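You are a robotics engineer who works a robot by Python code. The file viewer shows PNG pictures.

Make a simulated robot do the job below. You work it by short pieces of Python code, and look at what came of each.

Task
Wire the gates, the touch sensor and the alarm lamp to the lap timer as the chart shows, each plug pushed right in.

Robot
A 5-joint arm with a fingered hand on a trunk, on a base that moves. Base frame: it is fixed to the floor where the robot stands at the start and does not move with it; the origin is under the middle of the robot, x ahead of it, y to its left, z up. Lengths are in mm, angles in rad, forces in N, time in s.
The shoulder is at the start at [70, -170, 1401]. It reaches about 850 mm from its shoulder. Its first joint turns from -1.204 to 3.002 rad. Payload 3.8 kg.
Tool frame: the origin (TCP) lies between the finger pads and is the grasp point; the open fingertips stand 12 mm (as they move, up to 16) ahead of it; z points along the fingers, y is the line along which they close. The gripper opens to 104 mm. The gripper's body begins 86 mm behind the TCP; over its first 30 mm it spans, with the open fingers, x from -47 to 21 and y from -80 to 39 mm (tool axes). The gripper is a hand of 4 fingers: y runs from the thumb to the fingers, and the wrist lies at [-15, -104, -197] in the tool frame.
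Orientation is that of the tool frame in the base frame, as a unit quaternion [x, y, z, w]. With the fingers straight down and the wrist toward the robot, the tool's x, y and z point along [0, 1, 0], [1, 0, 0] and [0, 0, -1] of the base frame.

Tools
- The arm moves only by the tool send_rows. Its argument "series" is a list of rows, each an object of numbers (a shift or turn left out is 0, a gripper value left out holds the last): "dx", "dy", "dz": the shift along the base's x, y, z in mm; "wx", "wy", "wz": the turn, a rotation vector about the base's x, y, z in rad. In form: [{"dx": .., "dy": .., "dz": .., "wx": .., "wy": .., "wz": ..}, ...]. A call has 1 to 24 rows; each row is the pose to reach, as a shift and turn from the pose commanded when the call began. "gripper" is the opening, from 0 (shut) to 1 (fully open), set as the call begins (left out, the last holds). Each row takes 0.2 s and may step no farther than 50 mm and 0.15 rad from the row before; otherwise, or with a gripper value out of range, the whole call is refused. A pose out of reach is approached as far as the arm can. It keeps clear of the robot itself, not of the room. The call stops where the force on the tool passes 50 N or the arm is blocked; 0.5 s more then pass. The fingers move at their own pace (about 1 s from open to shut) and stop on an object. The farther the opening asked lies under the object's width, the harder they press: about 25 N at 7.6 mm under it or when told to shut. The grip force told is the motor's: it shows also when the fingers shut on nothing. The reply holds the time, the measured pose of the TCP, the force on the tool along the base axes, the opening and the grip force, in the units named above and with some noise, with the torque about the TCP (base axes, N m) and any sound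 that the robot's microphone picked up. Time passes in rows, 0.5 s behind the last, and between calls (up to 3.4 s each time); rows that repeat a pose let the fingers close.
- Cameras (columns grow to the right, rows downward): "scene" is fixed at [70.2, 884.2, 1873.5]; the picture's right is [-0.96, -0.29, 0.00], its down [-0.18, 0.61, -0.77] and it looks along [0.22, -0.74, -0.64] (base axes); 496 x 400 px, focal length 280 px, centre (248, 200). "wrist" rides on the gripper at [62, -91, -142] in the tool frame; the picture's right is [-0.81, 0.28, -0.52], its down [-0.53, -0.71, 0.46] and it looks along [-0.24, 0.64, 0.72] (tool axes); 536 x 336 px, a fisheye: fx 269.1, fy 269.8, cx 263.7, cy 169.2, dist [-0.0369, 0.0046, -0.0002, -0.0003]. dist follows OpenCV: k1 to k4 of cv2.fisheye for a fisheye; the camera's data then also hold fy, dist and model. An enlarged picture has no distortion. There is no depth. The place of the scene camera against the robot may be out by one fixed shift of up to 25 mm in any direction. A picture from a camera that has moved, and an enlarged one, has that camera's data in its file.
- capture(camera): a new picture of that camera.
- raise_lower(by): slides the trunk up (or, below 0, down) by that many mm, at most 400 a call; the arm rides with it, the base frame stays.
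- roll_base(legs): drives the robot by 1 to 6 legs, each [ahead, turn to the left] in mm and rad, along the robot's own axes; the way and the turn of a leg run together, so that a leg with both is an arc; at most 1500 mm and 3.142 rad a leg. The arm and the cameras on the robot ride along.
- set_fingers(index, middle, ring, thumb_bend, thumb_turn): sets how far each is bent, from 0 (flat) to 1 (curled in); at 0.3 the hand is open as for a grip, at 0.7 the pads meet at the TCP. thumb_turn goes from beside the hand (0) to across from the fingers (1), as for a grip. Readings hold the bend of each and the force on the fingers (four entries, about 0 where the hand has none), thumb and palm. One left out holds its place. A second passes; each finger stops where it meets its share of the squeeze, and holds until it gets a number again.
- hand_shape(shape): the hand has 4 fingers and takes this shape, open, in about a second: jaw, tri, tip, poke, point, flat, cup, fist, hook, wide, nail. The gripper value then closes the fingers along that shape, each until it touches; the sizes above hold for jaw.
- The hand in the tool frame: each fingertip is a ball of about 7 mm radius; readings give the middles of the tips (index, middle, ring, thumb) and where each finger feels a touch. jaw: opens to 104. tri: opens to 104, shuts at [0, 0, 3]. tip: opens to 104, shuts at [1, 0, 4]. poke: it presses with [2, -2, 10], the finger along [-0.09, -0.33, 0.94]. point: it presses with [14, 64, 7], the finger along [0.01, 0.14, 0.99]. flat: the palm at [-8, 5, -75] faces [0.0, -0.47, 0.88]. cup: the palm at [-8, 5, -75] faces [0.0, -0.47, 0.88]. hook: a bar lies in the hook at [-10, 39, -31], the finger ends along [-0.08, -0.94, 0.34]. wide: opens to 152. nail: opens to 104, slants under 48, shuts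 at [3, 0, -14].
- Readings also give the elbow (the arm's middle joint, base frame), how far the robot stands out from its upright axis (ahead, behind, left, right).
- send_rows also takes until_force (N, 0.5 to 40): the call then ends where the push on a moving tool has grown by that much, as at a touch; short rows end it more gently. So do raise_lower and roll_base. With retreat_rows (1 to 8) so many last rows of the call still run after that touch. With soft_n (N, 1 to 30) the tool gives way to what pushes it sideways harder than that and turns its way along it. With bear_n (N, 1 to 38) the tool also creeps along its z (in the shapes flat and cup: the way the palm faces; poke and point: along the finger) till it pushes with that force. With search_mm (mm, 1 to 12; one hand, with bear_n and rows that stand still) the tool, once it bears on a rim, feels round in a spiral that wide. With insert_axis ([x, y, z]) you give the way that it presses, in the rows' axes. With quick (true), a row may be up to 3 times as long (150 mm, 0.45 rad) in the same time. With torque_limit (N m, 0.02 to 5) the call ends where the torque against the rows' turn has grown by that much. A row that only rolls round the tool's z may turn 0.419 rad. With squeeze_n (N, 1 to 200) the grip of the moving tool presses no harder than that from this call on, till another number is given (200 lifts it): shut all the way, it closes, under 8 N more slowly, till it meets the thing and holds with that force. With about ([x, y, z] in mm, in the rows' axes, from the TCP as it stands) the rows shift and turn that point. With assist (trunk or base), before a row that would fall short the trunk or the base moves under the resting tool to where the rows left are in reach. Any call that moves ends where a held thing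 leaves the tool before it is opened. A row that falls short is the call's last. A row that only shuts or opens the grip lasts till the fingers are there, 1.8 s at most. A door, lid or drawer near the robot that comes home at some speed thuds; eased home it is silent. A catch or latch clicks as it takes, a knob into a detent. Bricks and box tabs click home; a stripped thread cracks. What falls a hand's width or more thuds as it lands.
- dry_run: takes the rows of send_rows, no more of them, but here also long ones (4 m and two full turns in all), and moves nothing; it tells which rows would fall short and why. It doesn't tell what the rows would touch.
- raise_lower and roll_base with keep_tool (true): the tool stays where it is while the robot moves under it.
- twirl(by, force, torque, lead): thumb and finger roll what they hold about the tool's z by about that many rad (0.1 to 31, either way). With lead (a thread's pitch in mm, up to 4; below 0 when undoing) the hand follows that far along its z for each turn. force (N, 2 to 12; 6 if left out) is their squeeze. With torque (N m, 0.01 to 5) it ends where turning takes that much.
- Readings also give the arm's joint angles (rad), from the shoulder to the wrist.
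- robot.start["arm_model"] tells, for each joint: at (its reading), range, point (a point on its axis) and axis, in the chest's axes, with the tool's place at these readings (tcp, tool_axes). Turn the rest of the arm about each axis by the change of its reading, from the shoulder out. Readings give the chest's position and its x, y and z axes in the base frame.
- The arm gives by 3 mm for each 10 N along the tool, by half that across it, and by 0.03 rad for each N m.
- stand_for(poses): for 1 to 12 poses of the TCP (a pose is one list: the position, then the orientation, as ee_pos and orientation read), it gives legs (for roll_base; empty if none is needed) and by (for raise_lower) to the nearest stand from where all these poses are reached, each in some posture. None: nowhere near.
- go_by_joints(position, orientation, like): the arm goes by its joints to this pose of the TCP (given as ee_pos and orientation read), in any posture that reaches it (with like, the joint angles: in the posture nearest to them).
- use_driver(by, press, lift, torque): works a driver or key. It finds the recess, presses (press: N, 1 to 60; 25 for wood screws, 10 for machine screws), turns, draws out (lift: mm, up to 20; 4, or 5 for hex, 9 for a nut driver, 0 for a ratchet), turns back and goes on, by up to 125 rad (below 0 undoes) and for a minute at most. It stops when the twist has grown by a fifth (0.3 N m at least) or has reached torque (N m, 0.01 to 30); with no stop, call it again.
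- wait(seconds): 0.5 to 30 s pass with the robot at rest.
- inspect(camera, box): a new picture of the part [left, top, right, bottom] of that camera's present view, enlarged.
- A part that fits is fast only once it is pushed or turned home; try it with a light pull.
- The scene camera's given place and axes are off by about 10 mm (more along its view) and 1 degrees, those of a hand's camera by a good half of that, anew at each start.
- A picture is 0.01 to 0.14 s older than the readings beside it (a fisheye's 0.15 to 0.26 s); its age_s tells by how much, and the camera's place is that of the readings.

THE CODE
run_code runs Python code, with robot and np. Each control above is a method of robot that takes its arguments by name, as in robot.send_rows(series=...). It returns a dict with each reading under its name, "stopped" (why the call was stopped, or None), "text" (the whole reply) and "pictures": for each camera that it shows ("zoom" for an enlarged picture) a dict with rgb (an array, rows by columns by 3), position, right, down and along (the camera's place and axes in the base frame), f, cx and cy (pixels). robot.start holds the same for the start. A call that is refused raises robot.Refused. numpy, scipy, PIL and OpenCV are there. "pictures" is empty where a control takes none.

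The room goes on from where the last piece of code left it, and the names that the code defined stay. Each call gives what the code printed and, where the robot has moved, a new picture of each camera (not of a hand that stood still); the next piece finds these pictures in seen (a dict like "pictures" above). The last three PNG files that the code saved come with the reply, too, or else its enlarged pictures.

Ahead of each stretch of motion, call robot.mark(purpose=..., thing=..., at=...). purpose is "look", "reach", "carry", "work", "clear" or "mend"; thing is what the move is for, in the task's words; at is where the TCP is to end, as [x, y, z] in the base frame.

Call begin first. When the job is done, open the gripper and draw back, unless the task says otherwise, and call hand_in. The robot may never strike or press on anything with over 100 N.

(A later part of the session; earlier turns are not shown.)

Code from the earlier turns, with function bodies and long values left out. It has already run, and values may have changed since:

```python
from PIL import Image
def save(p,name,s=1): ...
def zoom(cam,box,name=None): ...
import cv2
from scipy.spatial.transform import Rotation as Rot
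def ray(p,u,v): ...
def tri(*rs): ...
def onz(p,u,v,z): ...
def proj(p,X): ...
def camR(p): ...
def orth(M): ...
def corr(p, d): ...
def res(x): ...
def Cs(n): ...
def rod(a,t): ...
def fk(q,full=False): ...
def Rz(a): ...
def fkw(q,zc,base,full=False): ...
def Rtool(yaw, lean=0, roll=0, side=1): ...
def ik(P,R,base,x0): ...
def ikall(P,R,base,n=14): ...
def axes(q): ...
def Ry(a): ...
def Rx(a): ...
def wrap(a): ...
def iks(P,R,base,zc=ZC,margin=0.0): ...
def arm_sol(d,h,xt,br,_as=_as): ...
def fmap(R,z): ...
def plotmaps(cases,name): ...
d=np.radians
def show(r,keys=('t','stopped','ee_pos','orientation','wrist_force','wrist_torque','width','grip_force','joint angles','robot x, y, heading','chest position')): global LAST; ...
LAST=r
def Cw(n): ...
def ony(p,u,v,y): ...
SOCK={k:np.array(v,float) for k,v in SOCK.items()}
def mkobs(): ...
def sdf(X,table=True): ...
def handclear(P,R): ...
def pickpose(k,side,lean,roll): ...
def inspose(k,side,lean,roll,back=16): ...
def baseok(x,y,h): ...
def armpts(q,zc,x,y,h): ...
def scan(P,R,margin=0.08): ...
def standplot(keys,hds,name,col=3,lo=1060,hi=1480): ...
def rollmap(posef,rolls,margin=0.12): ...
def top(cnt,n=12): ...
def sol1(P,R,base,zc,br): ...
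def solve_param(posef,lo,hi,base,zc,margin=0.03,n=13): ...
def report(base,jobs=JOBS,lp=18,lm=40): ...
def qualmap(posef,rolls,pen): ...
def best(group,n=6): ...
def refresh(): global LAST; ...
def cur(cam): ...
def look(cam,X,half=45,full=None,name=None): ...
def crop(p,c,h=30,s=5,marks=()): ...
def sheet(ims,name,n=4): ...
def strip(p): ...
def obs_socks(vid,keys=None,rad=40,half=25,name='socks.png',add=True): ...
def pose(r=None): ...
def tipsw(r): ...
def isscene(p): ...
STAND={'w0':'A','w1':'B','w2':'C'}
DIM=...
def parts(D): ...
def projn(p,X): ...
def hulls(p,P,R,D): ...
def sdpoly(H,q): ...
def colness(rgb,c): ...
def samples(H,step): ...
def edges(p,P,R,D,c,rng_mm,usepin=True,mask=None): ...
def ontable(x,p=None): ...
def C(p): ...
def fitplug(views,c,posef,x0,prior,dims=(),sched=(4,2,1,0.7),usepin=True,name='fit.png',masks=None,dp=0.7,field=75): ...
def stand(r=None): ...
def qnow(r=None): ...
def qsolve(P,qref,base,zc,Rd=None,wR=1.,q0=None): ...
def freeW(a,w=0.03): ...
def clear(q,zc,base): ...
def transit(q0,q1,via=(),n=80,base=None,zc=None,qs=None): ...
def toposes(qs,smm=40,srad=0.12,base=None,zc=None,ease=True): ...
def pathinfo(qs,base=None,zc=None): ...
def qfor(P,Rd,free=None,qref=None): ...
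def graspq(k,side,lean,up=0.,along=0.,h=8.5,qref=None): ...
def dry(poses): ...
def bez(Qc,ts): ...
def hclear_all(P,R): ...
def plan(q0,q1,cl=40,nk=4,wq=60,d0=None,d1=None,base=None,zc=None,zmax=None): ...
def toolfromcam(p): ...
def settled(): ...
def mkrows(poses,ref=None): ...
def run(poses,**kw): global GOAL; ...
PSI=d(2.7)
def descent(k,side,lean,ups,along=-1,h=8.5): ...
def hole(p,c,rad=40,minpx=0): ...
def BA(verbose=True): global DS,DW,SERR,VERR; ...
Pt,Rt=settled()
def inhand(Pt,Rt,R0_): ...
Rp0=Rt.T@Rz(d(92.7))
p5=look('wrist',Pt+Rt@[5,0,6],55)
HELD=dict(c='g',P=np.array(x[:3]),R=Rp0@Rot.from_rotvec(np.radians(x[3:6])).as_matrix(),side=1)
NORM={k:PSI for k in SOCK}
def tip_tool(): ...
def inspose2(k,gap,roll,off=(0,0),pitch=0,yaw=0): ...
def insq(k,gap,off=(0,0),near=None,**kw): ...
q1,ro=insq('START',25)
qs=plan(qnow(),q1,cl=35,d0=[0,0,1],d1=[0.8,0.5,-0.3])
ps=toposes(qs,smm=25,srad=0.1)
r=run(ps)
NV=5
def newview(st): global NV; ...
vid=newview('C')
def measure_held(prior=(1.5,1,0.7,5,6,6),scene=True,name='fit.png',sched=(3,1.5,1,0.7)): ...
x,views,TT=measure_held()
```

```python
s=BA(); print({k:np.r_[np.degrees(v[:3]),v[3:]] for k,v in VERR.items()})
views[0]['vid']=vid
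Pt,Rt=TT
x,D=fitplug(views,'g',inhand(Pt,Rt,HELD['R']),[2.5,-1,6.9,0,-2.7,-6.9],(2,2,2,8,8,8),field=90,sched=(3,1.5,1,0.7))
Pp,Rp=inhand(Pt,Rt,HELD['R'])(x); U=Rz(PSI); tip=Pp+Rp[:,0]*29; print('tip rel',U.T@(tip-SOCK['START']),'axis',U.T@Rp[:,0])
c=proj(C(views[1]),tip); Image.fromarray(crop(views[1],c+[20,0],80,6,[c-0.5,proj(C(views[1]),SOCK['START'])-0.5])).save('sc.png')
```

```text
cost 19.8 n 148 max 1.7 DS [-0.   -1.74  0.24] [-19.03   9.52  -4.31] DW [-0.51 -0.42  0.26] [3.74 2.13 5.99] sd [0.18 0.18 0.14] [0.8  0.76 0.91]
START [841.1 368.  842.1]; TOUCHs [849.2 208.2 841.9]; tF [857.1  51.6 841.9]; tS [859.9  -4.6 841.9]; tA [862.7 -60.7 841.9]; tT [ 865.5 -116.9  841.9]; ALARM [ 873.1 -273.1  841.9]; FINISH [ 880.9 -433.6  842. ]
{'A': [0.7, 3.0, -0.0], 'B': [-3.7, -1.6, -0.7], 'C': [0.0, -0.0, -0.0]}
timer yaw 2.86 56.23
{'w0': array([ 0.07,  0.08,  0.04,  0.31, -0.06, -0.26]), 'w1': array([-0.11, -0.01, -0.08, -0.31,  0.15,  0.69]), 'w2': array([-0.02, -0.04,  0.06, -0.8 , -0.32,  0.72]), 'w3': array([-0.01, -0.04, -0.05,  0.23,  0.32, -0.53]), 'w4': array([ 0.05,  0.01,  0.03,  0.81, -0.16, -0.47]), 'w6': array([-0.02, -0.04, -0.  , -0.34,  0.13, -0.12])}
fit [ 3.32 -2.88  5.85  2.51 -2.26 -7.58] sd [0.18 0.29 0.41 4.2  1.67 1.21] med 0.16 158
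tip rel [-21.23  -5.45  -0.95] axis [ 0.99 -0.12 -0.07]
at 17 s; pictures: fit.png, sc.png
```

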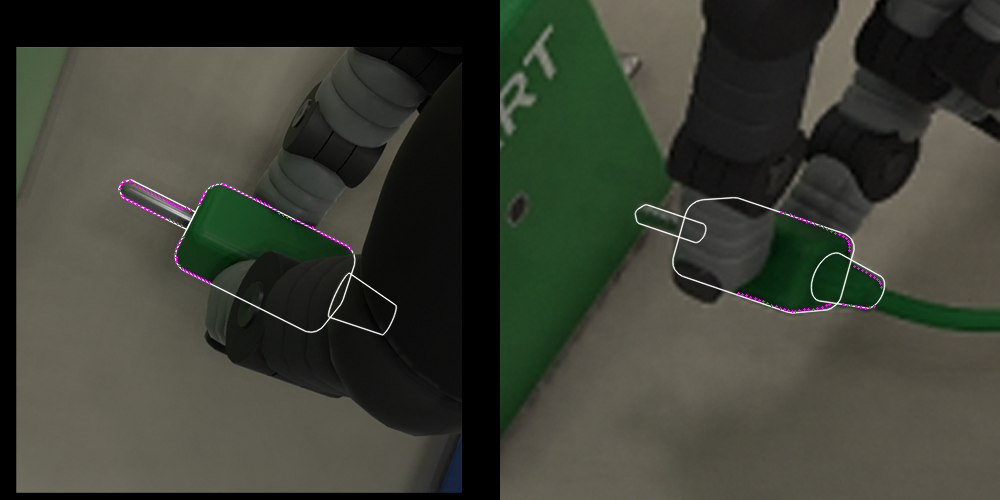

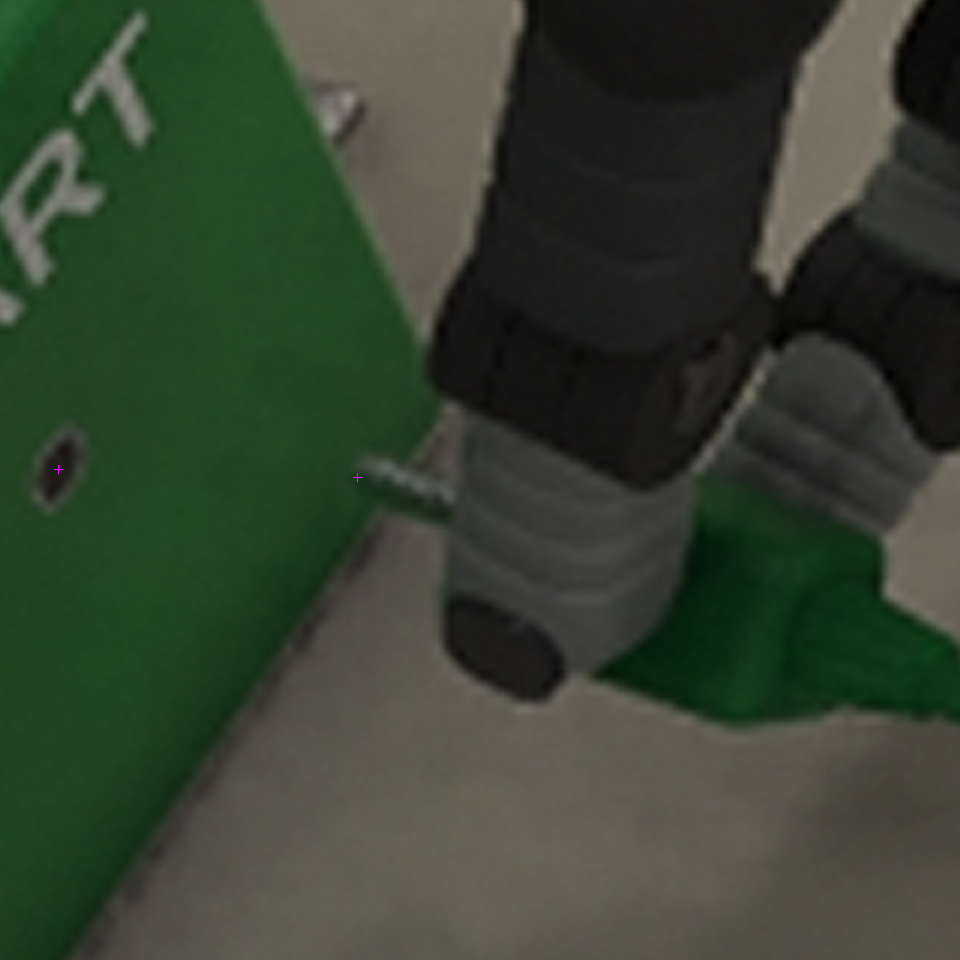

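```python
PSI=d(2.85); NORM={k:PSI for k in SOCK}; OB=mkobs()
def setheld(x):
    HELD['P']=np.array(x[:3]); HELD['R']=HELD['R']@Rot.from_rotvec(np.radians(x[3:6])).as_matrix()
setheld(x)
def line(q1,n,hold=0):
    base,zc=stand(); Pa,Ra=settled(); Pb,Rb=fkw(q1,zc,base); w=Rot.from_matrix(Rb@Ra.T).as_rotvec()
    ts=[0.5-0.5*np.cos(np.pi*(i+1)/n) for i in range(n)]
    return [(Pa+(Pb-Pa)*t,Rot.from_rotvec(w*t).as_matrix()@Ra) for t in ts]+[(Pb,Rb)]*hold
def relpose(k):
    Pt,Rt=settled(); U=Rz(NORM[k]); a=U.T@Rt@HELD['R'][:,0]
    print('tip rel',U.T@(Pt+Rt@tip_tool()-SOCK[k]),'yaw,pitch',np.degrees([np.arctan2(a[1],a[0]),np.arcsin(a[2])]),'held',HELD['P'],HELD['R'][:,0])
def check(k,vid=None,prior=(1.5,1.5,1,5,4,4),scene=True,upd=True):
    Pt,Rt=settled(); Xc=Pt+Rt@(HELD['P']+HELD['R'][:,0]*8)
    views=[look('wrist',Xc,60)]+([look('scene',Xc,22)] if scene else [])
    if vid: views[0]['vid']=vid
    x,D=fitplug(views,HELD['c'],inhand(Pt,Rt,HELD['R']),np.r_[HELD['P'],0,0,0],prior,field=90,sched=(3,1.5,1,0.7))
    if upd: setheld(x)
    relpose(k)
    ims=[]
    for p in views:
        Cp=C(p); tip=Pt+Rt@tip_tool(); c=proj(Cp,tip); ppm=p['f']/((tip-Cp['position'])@Cp['along']); h=int(20*ppm); sc=max(1,int(round(300/h)))
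        ims.append(cv2.resize(crop(p,c,h,sc,[c-0.5,proj(Cp,SOCK[k])-0.5]),(600,600)))
    sheet(ims,'near.png'); return views
q1,ro=insq('START',4); print(ro); ps=line(q1,5); dry(ps)
robot.mark(purpose='work',thing='green plug into START gate',at=ps[-1][0].round().tolist())
r=run(ps); print(r['fingertips'],r.get('touch'),r['finger forces'])
views=check('START')
```

```text
43.112711243204465
5 rows: every row is in reach
fingertips at the last pose, as now bent (base frame): [[810.0, 358.0, 835.0], [785.0, 324.0, 885.0], [768.0, 321.0, 887.0], [808.0, 373.0, 852.0]]
{'t': 18.1, 'stopped': None, 'ee_pos': [806.3, 360.5, 843.0], 'orientation': [0.921, 0.007, 0.112, -0.373], 'wrist_force': [-0.8, -0.2, -0.6], 'wrist_torque': [0.0, 0.02, 0.0], 'width': 7.7, 'grip_force': 11.2, 'joint angles': [0.45, 0.073, 0.0, 1.014, 0.0, -1.222, 2.372], 'robot x, y, heading': [221.1, 89.5, 0.767], 'chest position': [221.0, 89.8, 1400.4]}
settled [805.73 360.91 843.45] err [ 1.59  0.49 -0.13] [ 0.07 -0.04 -0.28]
[[3.1, 8.9, 3.8], [-8.9, -2.9, -59.1], [-25.1, -4.0, -66.0], [2.0, -13.6, 2.9]] [[3.0, 5.6, 3.4], None, None, [1.8, -9.0, 3.3]] [10.6, 0.0, 0.0, 0.0, 10.4, 0.0]
fit [ 2.47 -2.75  5.32 -0.09  1.07  3.15] sd [0.17 0.29 0.42 3.47 1.51 1.15] med 0.19 157
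tip rel [-3.18  1.32  0.97] yaw,pitch [2.58 1.78] held [ 2.47 -2.75  5.32] [0.97 0.01 0.25]
at 18 s; pictures: scene, wrist, fit.png, near.png
```

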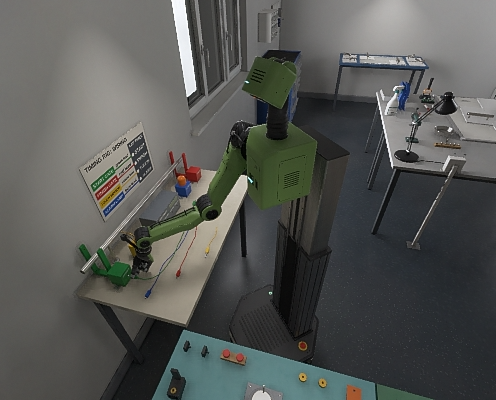

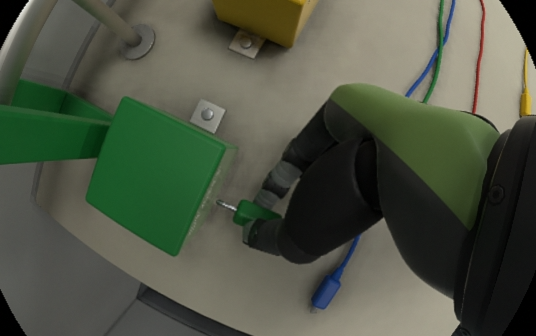

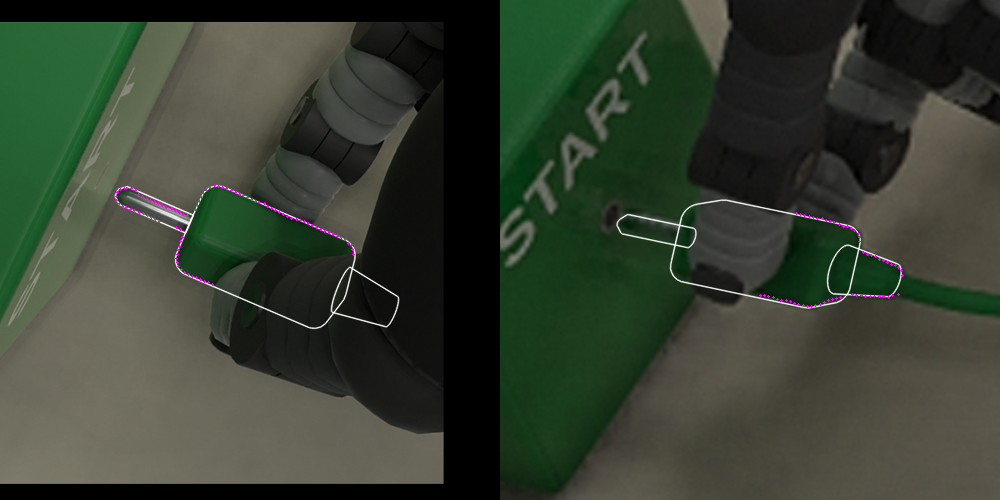

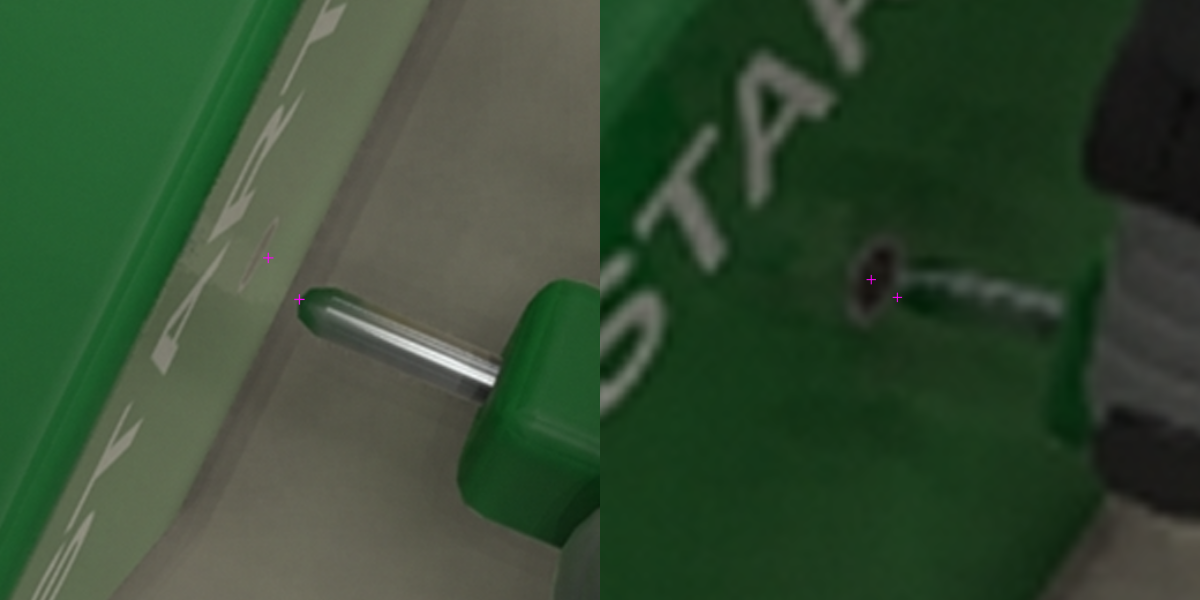

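```python
q1,ro=insq('START',0.8); ps=line(q1,3)
r=run(ps); print(r['fingertips'],r.get('touch'),r['finger forces'])
views=check('START')
```

```text
{'t': 19.0, 'stopped': None, 'ee_pos': [808.4, 362.8, 843.0], 'orientation': [0.925, -0.016, 0.108, -0.364], 'wrist_force': [0.4, 1.0, 0.3], 'wrist_torque': [0.03, -0.01, 0.01], 'width': 7.7, 'grip_force': 11.2, 'joint angles': [0.478, 0.073, 0.0, 0.976, 0.0, -1.244, 2.41], 'robot x, y, heading': [221.1, 89.5, 0.767], 'chest position': [221.1, 89.9, 1400.4]}
settled [807.54 360.84 844.34] err [-0.51 -0.31  0.72] [ 0.03 -0.04  0.28]
[[3.1, 8.9, 3.8], [-8.9, -2.9, -59.1], [-25.1, -4.0, -66.0], [2.0, -13.6, 2.9]] [[3.2, 4.5, 3.4], None, None, [1.8, -9.1, 3.3]] [10.7, 0.0, 0.0, 0.1, 10.5, 0.1]
fit [ 2.41 -2.71  5.42  0.78 -0.95  1.19] sd [0.17 0.28 0.39 3.43 1.52 1.19] med 0.17 156
tip rel [-1.2  -0.07  1.51] yaw,pitch [0.34 1.61] held [ 2.41 -2.71  5.42] [ 0.97 -0.01  0.23]
at 19 s; pictures: scene, wrist, fit.png, near.png
```

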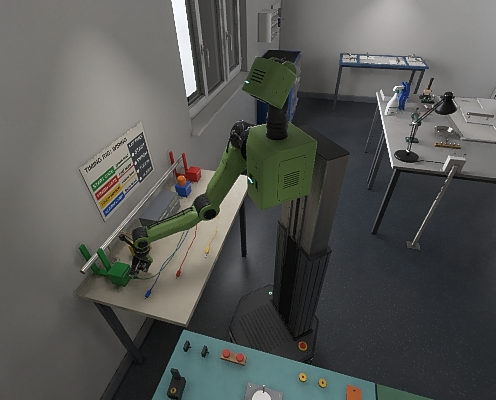

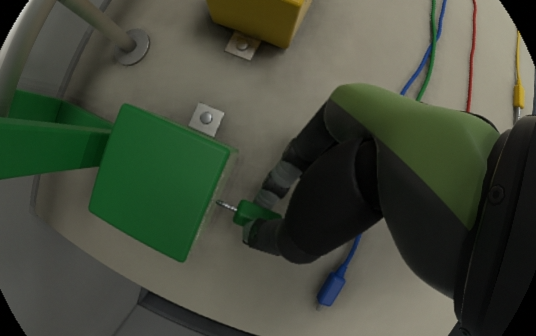

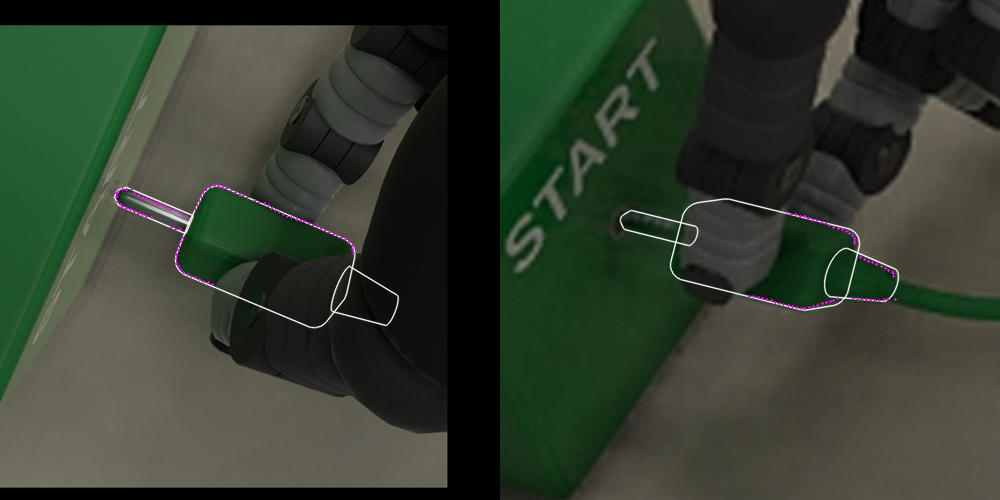

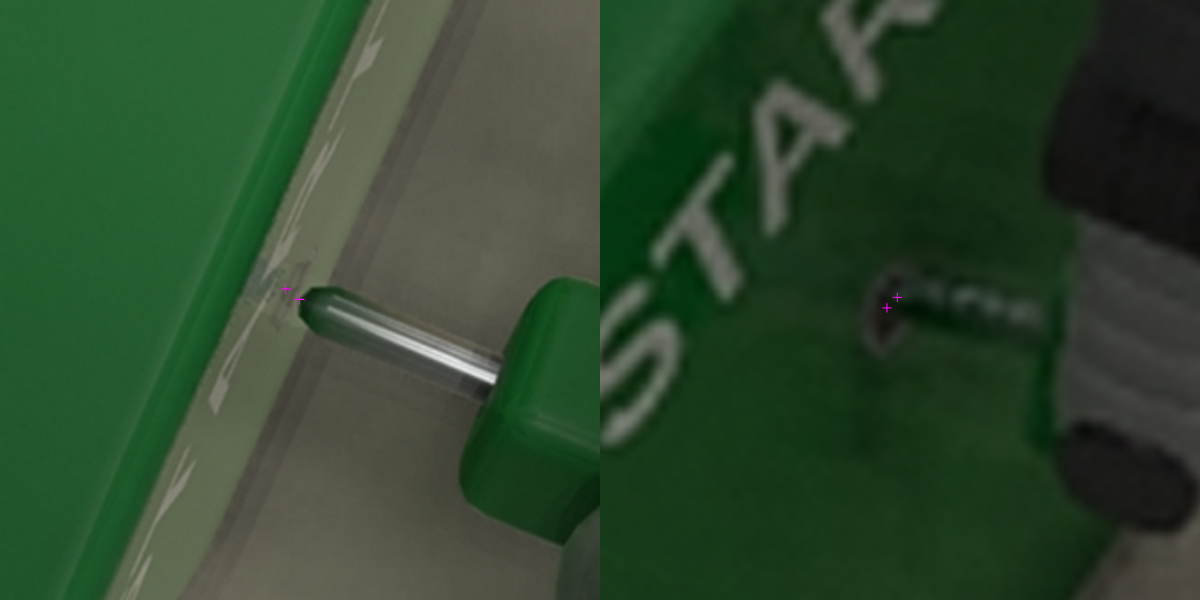

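```python
def push_poses(k,gaps,off=(0,0),**kw):
    base,zc=stand(); return [fkw(insq(k,g_,off,**kw)[0],zc,base) for g_ in gaps]
ps=push_poses('START',[1.0,0.6,-0.5,-2,-3.5,-5,-7,-9,-11,-12.5,-14,-15.5,-17,-18.5],off=(0,0.2),pitch=0.7)
r=run(ps,until_force=8); print(r['text'])
views=check('START',prior=(3,1.5,1,5,4,4))
```

```text
{'t': 22.5, 'stopped': "stopped in row 14: the force on the tool changed by as much as was asked; the commanded pose now lies on the row's line, as far along as the tool got", 'ee_pos': [820.3, 363.5, 843.3], 'orientation': [0.93, -0.021, 0.101, -0.353], 'wrist_force': [-2.1, 0.8, 1.4], 'wrist_torque': [0.05, -0.03, 0.01], 'width': 5.5, 'grip_force': 25.4, 'joint angles': [0.55, 0.082, 0.0, 0.859, 0.0, -1.229, 2.403], 'robot x, y, heading': [221.1, 89.6, 0.767], 'chest position': [220.0, 88.6, 1401.0]}
settled [817.63 362.14 843.68] err [-9.75  0.03 -0.09] [0.12 0.32 0.18]
t: 22.5
ee_pos: [820.3, 363.5, 843.3]
orientation: [0.93, -0.021, 0.101, -0.353]
wrist_force: [-2.1, 0.8, 1.4]
wrist_torque: [0.05, -0.03, 0.01]
width: 5.5
grip_force: 25.4
shape: tip
bend: [0.69, 1.0, 1.0, 0.65, 1.0]
finger forces: [22.2, 0.0, 0.1, 0.1, 23.4, 0.0]
fingertips: [[0.7, 7.3, 3.8], [-8.9, -2.9, -59.1], [-25.1, -4.0, -66.0], [1.2, -12.5, 2.2]]
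touch: [[0.8, 6.4, 3.9], -, -, [1.0, -7.2, 1.7]]
joint angles: [0.55, 0.082, 0.0, 0.859, 0.0, -1.229, 2.403]
elbow: [551.6, 135.1, 1125.1]
joints allow a turn about the tool's z of: [0.0, 0.0]
trunk travel left (down, up): [-853.0, 87.0]
robot x, y, heading: [221.1, 89.6, 0.767]
stands out: [643.0, 272.0, 309.0, 309.0]
chest position: [220.0, 88.6, 1401.0]
chest axes: [[0.7201, 0.6938, 0.0006], [-0.6938, 0.7201, -0.0004], [-0.0007, -0.0001, 1.0]]
stopped in row 14: the force on the tool changed by as much as was asked; the commanded pose now lies on the row's line, as far along as the tool got
fit [-0.2  -1.03  4.33  1.71  2.3   0.38] sd [0.19 0.29 0.38 3.36 1.56 1.41] med 0.23 122
tip rel [ 6.11  0.03 -1.34] yaw,pitch [ 2.16 -0.79] held [-0.2  -1.03  4.33] [ 0.96 -0.02  0.27]
at 22 s; pictures: scene, wrist, fit.png, near.png
```

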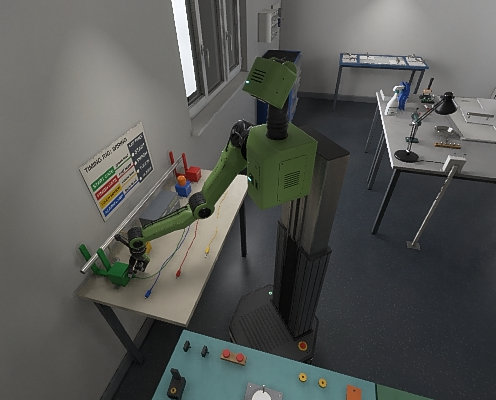

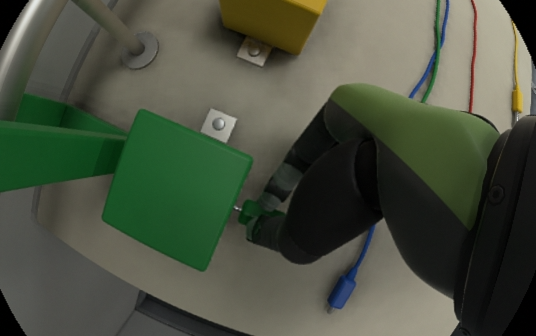

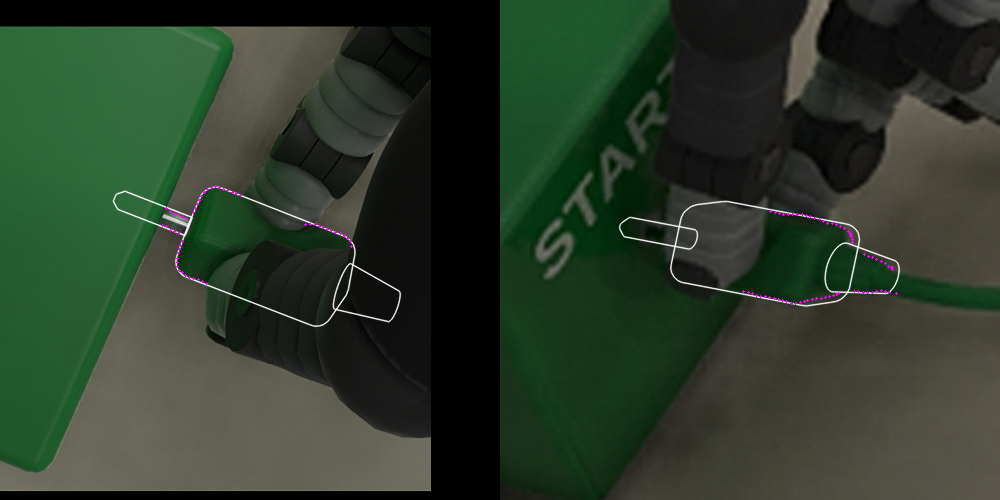

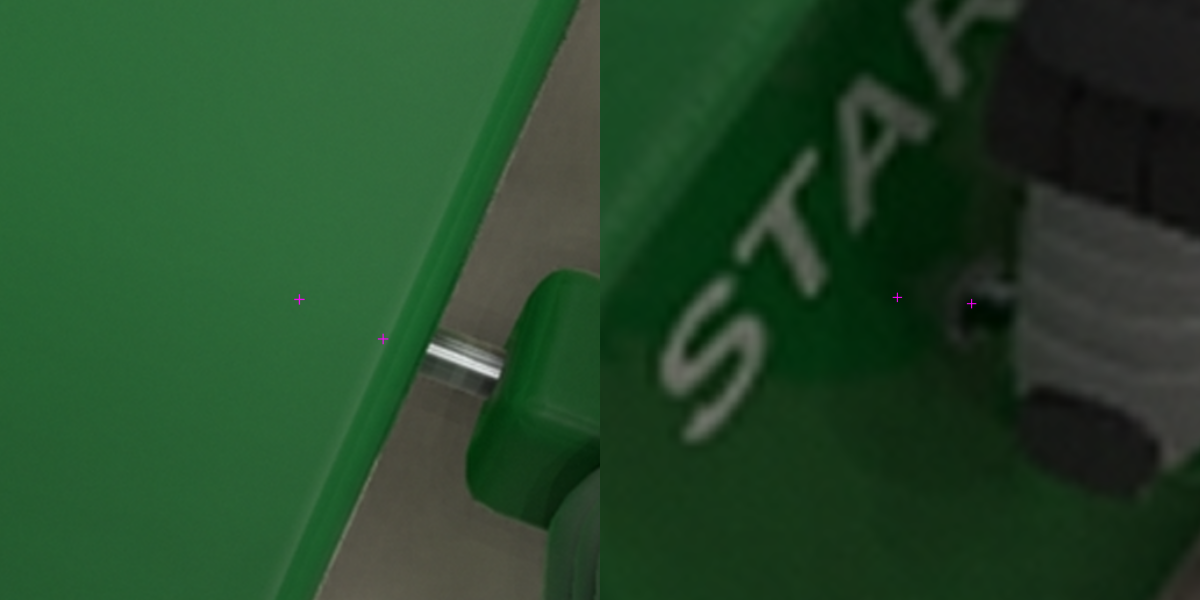

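```python
def along_poses(k,ss,lat=(0,0)):
    base,zc=stand(); Pt,Rt=settled(); U=Rz(NORM[k]); n=U[:,0]; piv=Pt+Rt@HELD['P']; out=[]
    def pf(s,ro):
        Q=rod(n,d(ro)); return piv+Q@(Pt-piv)+n*s+U[:,1]*lat[0]+U[:,2]*lat[1],Q@Rt
    def solve(s):
        o=solve_param(lambda ro:pf(s,ro),-12,12,base,zc,n=7,margin=0.0); o.sort(key=lambda t:abs(t[0])); return o[0][0]
    r0=solve(0)
    return [pf(s,solve(s)-r0) for s in ss]
ps=along_poses('START',np.arange(2,19,1.5))
r=run(ps,until_force=20); print(r['text'])
views=check('START',prior=(3,1.5,1,5,4,4))
```

```text
{'t': 25.3, 'stopped': None, 'ee_pos': [829.7, 363.3, 842.8], 'orientation': [0.934, -0.022, 0.097, -0.344], 'wrist_force': [-19.7, -1.0, 4.6], 'wrist_torque': [0.05, 0.19, -0.1], 'width': 5.2, 'grip_force': 25.1, 'joint angles': [0.614, 0.091, 0.0, 0.742, 0.0, -1.196, 2.396], 'robot x, y, heading': [221.0, 89.5, 0.767], 'chest position': [215.7, 89.5, 1400.6]}
settled [827.81 362.43 843.37] err [-8.29 -0.67 -0.35] [-0.16  0.49 -0.1 ]
t: 25.3
ee_pos: [829.7, 363.3, 842.8]
orientation: [0.934, -0.022, 0.097, -0.344]
wrist_force: [-19.7, -1.0, 4.6]
wrist_torque: [0.05, 0.19, -0.1]
width: 5.2
grip_force: 25.1
shape: tip
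bend: [0.69, 1.0, 1.0, 0.65, 1.0]
finger forces: [21.0, 0.1, 0.1, 0.0, 26.9, 0.1]
fingertips: [[1.9, 8.2, 3.7], [-8.9, -2.9, -59.1], [-25.1, -4.0, -66.0], [-7.1, -11.1, 1.2]]
touch: [[1.0, 6.5, 4.7], -, -, [-6.9, -6.4, 1.8]]
joint angles: [0.614, 0.091, 0.0, 0.742, 0.0, -1.196, 2.396]
elbow: [568.4, 142.8, 1143.5]
joints allow a turn about the tool's z of: [0.0, 0.0]
trunk travel left (down, up): [-853.0, 87.0]
robot x, y, heading: [221.0, 89.5, 0.767]
stands out: [643.0, 272.0, 309.0, 309.0]
chest position: [215.7, 89.5, 1400.6]
chest axes: [[0.72, 0.694, 0.0029], [-0.694, 0.72, -0.0022], [-0.0036, -0.0005, 1.0]]
fit [-3.4  -0.57  3.95  0.86 -0.07  2.13] sd [0.51 0.34 0.53 3.95 1.91 1.88] med 0.29 72
tip rel [13.04  0.3  -1.67] yaw,pitch [3.38 0.35] held [-3.4  -0.57  3.95] [ 0.96 -0.06  0.26]
at 25 s; pictures: scene, wrist, fit.png, near.png
```

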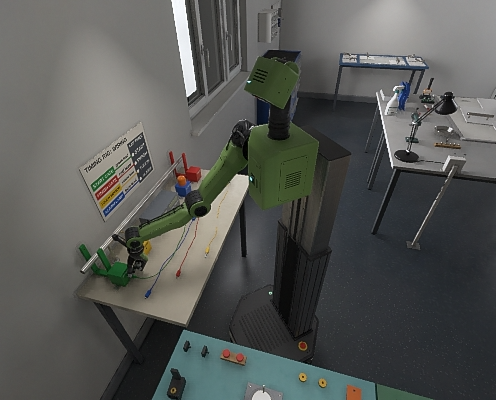

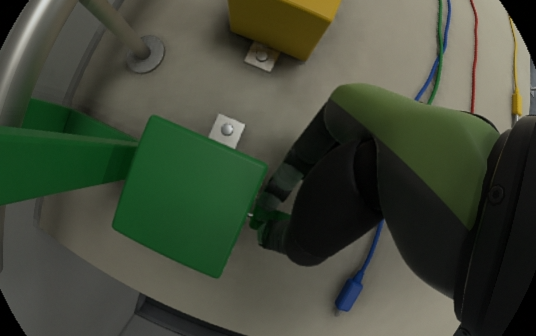

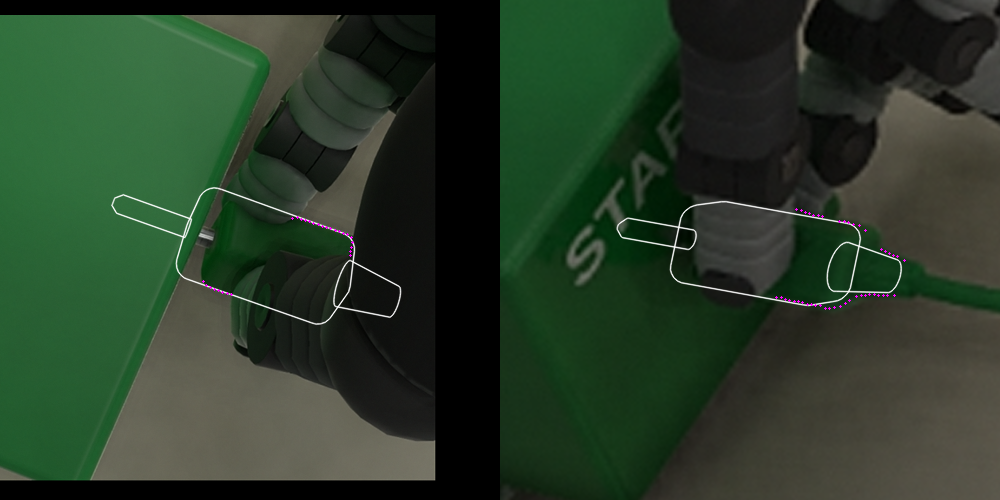

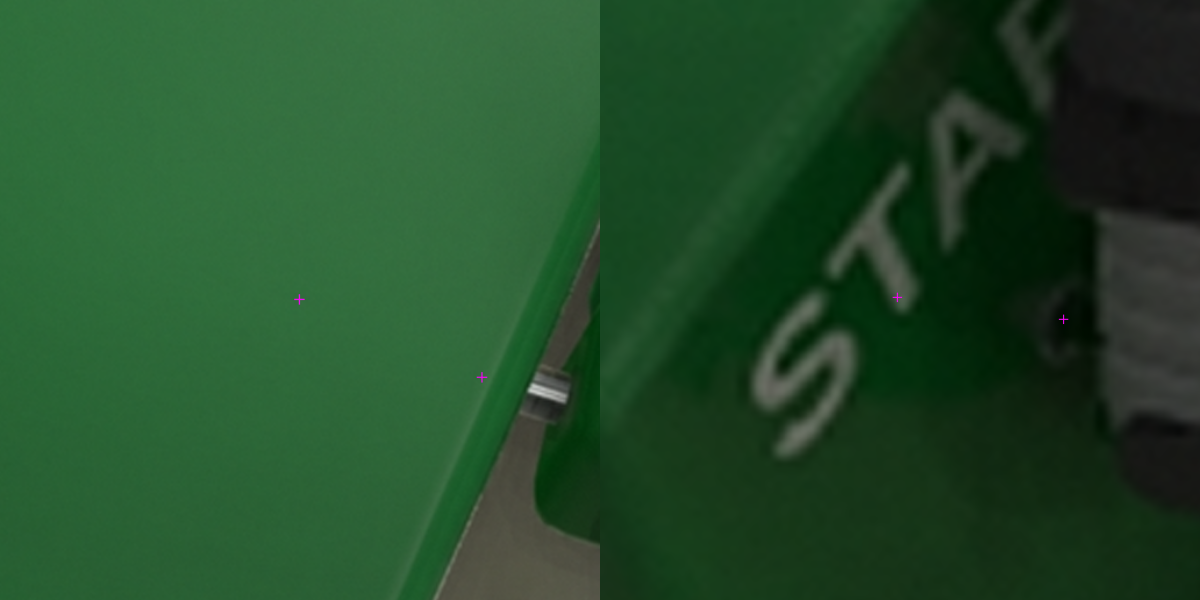

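```python
Pt,Rt=settled(); Xc=Pt+Rt@HELD['P']; pv=look('wrist',Xc,60)
x,D=fitplug([pv],'g',inhand(Pt,Rt,HELD['R']),[-8,-0.5,3,0,0,0],(3,1.5,1,5,4,6),field=90,sched=(3,1.5,1,0.7),name='fit0.png')
Pp,Rp=inhand(Pt,Rt,HELD['R'])(x); U=Rz(PSI); print('tip rel',U.T@(Pp+Rp[:,0]*29-SOCK['START']),U.T@Rp[:,0])
def rel_rows(vs,ws=None):
    return [dict(dx=float(v[0]),dy=float(v[1]),dz=float(v[2]),**({} if ws is None else dict(wx=float(ws[i][0]),wy=float(ws[i][1]),wz=float(ws[i][2])))) for i,v in enumerate(vs)]
def wrench(k,r=None):
    r=r or LAST; P,R=pose(r); F=np.array(r['wrist_force']); T=np.array(r['wrist_torque'])*1000; U=Rz(NORM[k])
    Tm=T+np.cross(P-(SOCK[k]+U[:,0]*4),F); n=U[:,0]; yt=R[:,1]-n*(n@R[:,1]); yt/=np.linalg.norm(yt); zt=R[:,2]-n*(n@R[:,2])-yt*(yt@R[:,2]); zt/=np.linalg.norm(zt)
    A=np.c_[n,yt,zt]; print('force on plug (n,ytool,ztool)',-A.T@F,'moment at pin Nmm',(-A.T@Tm).round(),'tips',r['fingertips'][0],r['fingertips'][3],'ff',r['finger forces'][0],r['finger forces'][4])
wrench('START')
n=U[:,0]
robot.mark(purpose='mend',thing='green plug in START gate',at=(Pt-n*2).round().tolist())
r=robot.send_rows(series=rel_rows([-n*4,-n*8,-n*9,-n*9,-n*9])); show(r); wrench('START'); print(r['text'][-300:])
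Pt,Rt=settled(); Xc=Pt+Rt@HELD['P']; pv=look('wrist',Xc,60)
x,D=fitplug([pv],'g',inhand(Pt,Rt,HELD['R']),x,(3,1.5,1,5,4,6),field=90,sched=(3,1.5,1,0.7))
Pp,Rp=inhand(Pt,Rt,HELD['R'])(x); print('tip rel',U.T@(Pp+Rp[:,0]*29-SOCK['START']),U.T@Rp[:,0])
```

```text
fit [-8.04 -0.15  3.04 -0.45  0.15  0.62] sd [0.36 0.58 0.89 4.65 3.15 2.63] med 0.08 39
tip rel [ 8.24  0.37 -1.84] [1.   0.07 0.01]
force on plug (n,ytool,ztool) [19.73  2.96  3.52] moment at pin Nmm [ -41.   70. -296.] tips [1.9, 8.2, 3.7] [-7.1, -11.1, 1.2] ff 21.0 26.9
{'t': 26.5, 'stopped': None, 'ee_pos': [829.6, 363.1, 843.1], 'orientation': [0.932, -0.022, 0.099, -0.347], 'wrist_force': [-7.9, 0.9, 2.8], 'wrist_torque': [0.03, 0.07, -0.04], 'width': 5.3, 'grip_force': 24.9, 'joint angles': [0.586, 0.089, 0.0, 0.794, 0.0, -1.211, 2.4], 'robot x, y, heading': [221.1, 89.6, 0.767], 'chest position': [217.6, 89.1, 1400.8]}
force on plug (n,ytool,ztool) [7.85 2.8  1.28] moment at pin Nmm [ -20.   18. -139.] tips [0.9, 5.9, 4.4] [-6.3, -12.3, 1.6] ff 21.9 25.4
ow a turn about the tool's z of: [0.0, 0.0]
trunk travel left (down, up): [-853.0, 87.0]
robot x, y, heading: [221.1, 89.6, 0.767]
stands out: [642.0, 272.0, 309.0, 309.0]
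chest position: [217.6, 89.1, 1400.8]
chest axes: [[0.7202, 0.6938, 0.0008], [-0.6938, 0.7202, -0.0009], [-0.0012, 0.0001, 1.0]]
fit [-7.69 -0.56  3.29 -0.98 -0.12  0.79] sd [0.35 0.57 0.89 4.6  3.15 2.6 ] med 0.08 39
tip rel [ 8.7  -0.29 -1.37] [1.   0.06 0.02]
at 26 s; pictures: scene, wrist, fit0.png, fit.png
```

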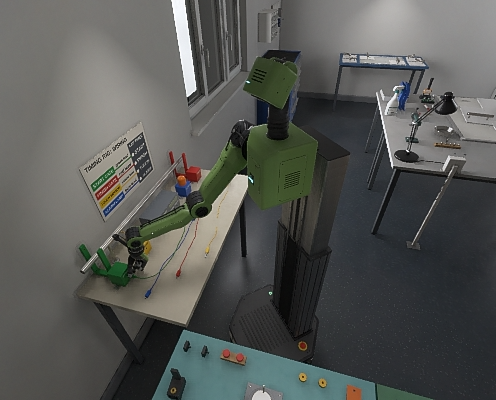

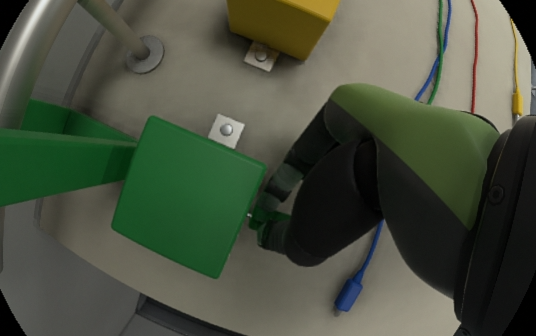

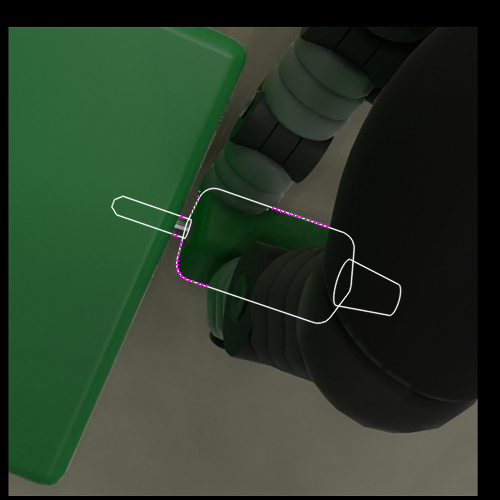

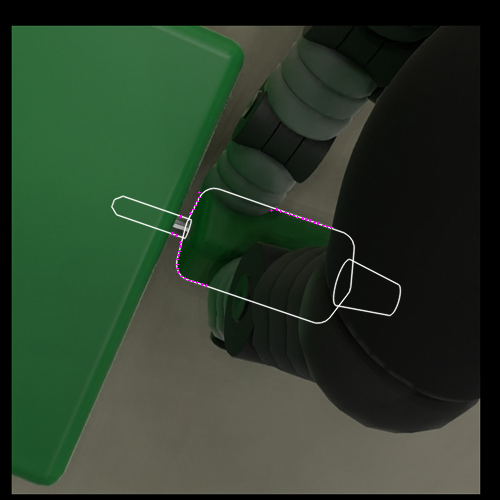

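```python
def cmdpos():
    # commanded TCP place, from the dry run's fingertip report
    import re,ast
    _,R=settled(); acc=[]
    for o in (0,0.25,0.5,0.75):
        t=robot.dry_run(series=[dict(dx=o,dy=o,dz=o)])['text']; T=np.array(ast.literal_eval(re.search(r'\[\[.*\]\]',t).group(0)))
        acc.append((T-o-np.array(LAST['fingertips'])@R.T).mean(0))
    return np.mean(acc,0)
print('cmd-settled',cmdpos()-settled()[0])
r=robot.send_rows(series=rel_rows([-n*3,-n*5.5,-n*5.5,-n*5.5])); show(r); wrench('START'); print('cmd-settled',cmdpos()-settled()[0])
```

```text
cmd-settled [ 2.91  1.26 -0.37]
{'t': 27.3, 'stopped': None, 'ee_pos': [827.3, 361.5, 844.1], 'orientation': [0.932, -0.023, 0.099, -0.348], 'wrist_force': [1.2, 1.4, 0.0], 'wrist_torque': [0.01, 0.06, -0.05], 'width': 5.3, 'grip_force': 24.8, 'joint angles': [0.576, 0.087, 0.0, 0.819, 0.0, -1.223, 2.405], 'robot x, y, heading': [221.1, 89.6, 0.767], 'chest position': [220.3, 89.9, 1401.5]}
force on plug (n,ytool,ztool) [-1.27  1.01 -0.87] moment at pin Nmm [-10.   3. -91.] tips [0.9, 5.9, 4.4] [-6.3, -12.3, 1.6] ff 22.6 23.7
cmd-settled [-1.66  0.57 -0.79]
at 27 s; pictures: scene, wrist
```

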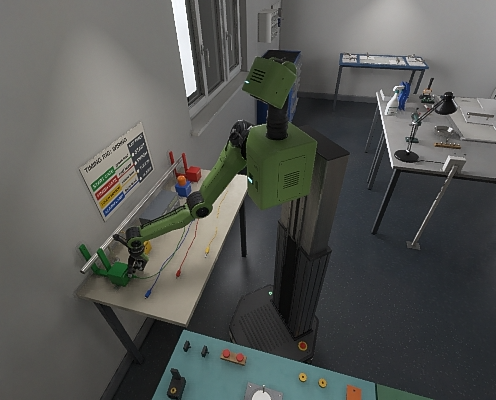

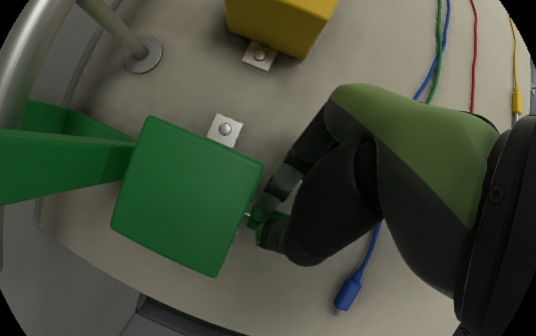

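```python
Pt,Rt=settled()
ps=[(Pt,Rt)]*2+along_poses('START',[-4,-9,-12])
r=run(ps,gripper=0.25); print(r['fingertips'])
def insock(k):
    U=Rz(NORM[k]); D=DIM[HELD['c']]
    def f(x,p=None):
        R=U@Rz(d(x[3]))@Ry(d(-x[4]))@Rx(d(x[5])); mouth=SOCK[k]+U@np.array([0,x[1],x[2]])
        return mouth-R[:,0]*(x[0]+D['la']),R
    return f
def seated(k,gap,roll,scene=True,pr=(4,0.7,0.7,3,3,15),sched=(3,1.5,1,0.7),name='fit.png'):
    Xc=SOCK[k]-Rz(NORM[k])[:,0]*(gap+13); views=[look('wrist',Xc,60)]+([look('scene',Xc,22)] if scene else []); views=[v for v in views if v is not None]
    x,D=fitplug(views,HELD['c'],insock(k),[gap,0,0,0,0,roll],pr,field=90,sched=sched,usepin=False,name=name)
    P,R=insock(k)(x); Pt,Rt=settled(); print('gap',x[0].round(2),'plug in tool',Rt.T@(P-Pt),Rt.T@R[:,0]); return x,views
x,views=seated('START',5.5,40)
```

```text
{'t': 30.2, 'stopped': None, 'ee_pos': [814.2, 361.0, 842.2], 'orientation': [0.931, -0.023, 0.098, -0.352], 'wrist_force': [0.5, 0.3, 0.5], 'wrist_torque': [0.01, 0.01, 0.01], 'width': 27.0, 'grip_force': 0.1, 'joint angles': [0.524, 0.077, 0.0, 0.908, 0.0, -1.257, 2.41], 'robot x, y, heading': [221.1, 89.5, 0.767], 'chest position': [219.9, 89.5, 1401.5]}
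settled [811.9  361.52 844.22] err [-3.01  0.37  0.44] [-0.1  -0.04  0.06]
[[0.8, 19.7, 4.1], [-8.2, -4.1, -46.9], [-24.8, -7.2, -55.5], [0.8, -21.6, 3.1]]
fit [ 6.33  1.04  0.46  1.89 -0.7  37.6 ] sd [0.16 0.22 0.6  0.44 1.08 2.35] med 0.13 147
gap 6.33 plug in tool [ 6.9  -3.16  6.33] [ 0.96 -0.03  0.26]
at 30 s; pictures: scene, wrist, fit.png
```

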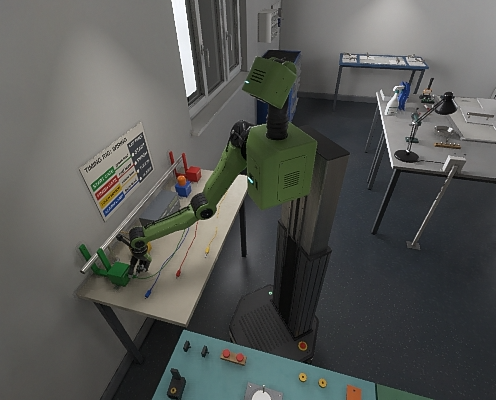

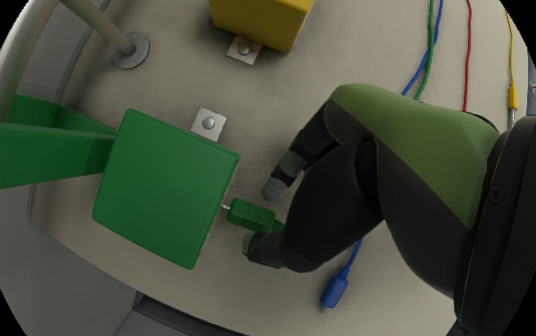

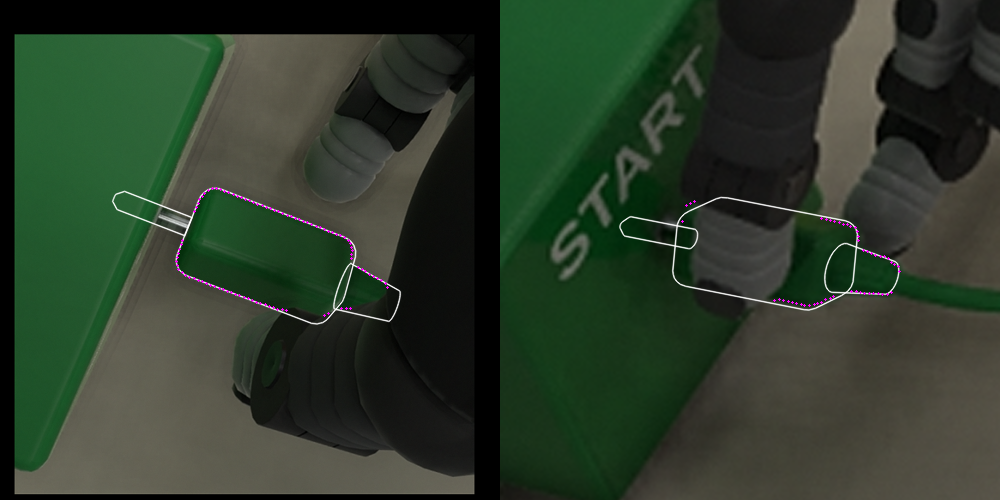

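```python
Pt,Rt=settled(); v=Rt[:,1]*-2.0+Rt[:,2]*0.8
r=robot.send_rows(series=rel_rows([v]),gripper=0.0); show(r); wrench('START'); print(r.get('touch'))
x,views=seated('START',6.3,38)
```

```text
{'t': 30.8, 'stopped': None, 'ee_pos': [813.6, 362.7, 843.2], 'orientation': [0.93, -0.023, 0.098, -0.352], 'wrist_force': [0.7, 0.2, 0.5], 'wrist_torque': [-0.03, -0.03, -0.03], 'width': 15.8, 'grip_force': 0.1, 'joint angles': [0.529, 0.075, 0.0, 0.899, 0.0, -1.253, 2.412], 'robot x, y, heading': [221.0, 89.5, 0.767], 'chest position': [220.0, 89.5, 1401.5]}
force on plug (n,ytool,ztool) [-0.71  0.45  0.27] moment at pin Nmm [ 34. -30. -17.] tips [0.0, 15.2, 4.1] [-0.7, -15.5, 3.3] ff 0.0 0.1
None
fit [ 6.19  0.89  0.37  1.83 -0.57 37.48] sd [0.16 0.22 0.59 0.48 1.1  2.63] med 0.11 131
gap 6.19 plug in tool [ 7.12 -2.19  4.53] [ 0.97 -0.03  0.26]
at 31 s; pictures: scene, wrist, fit.png
```

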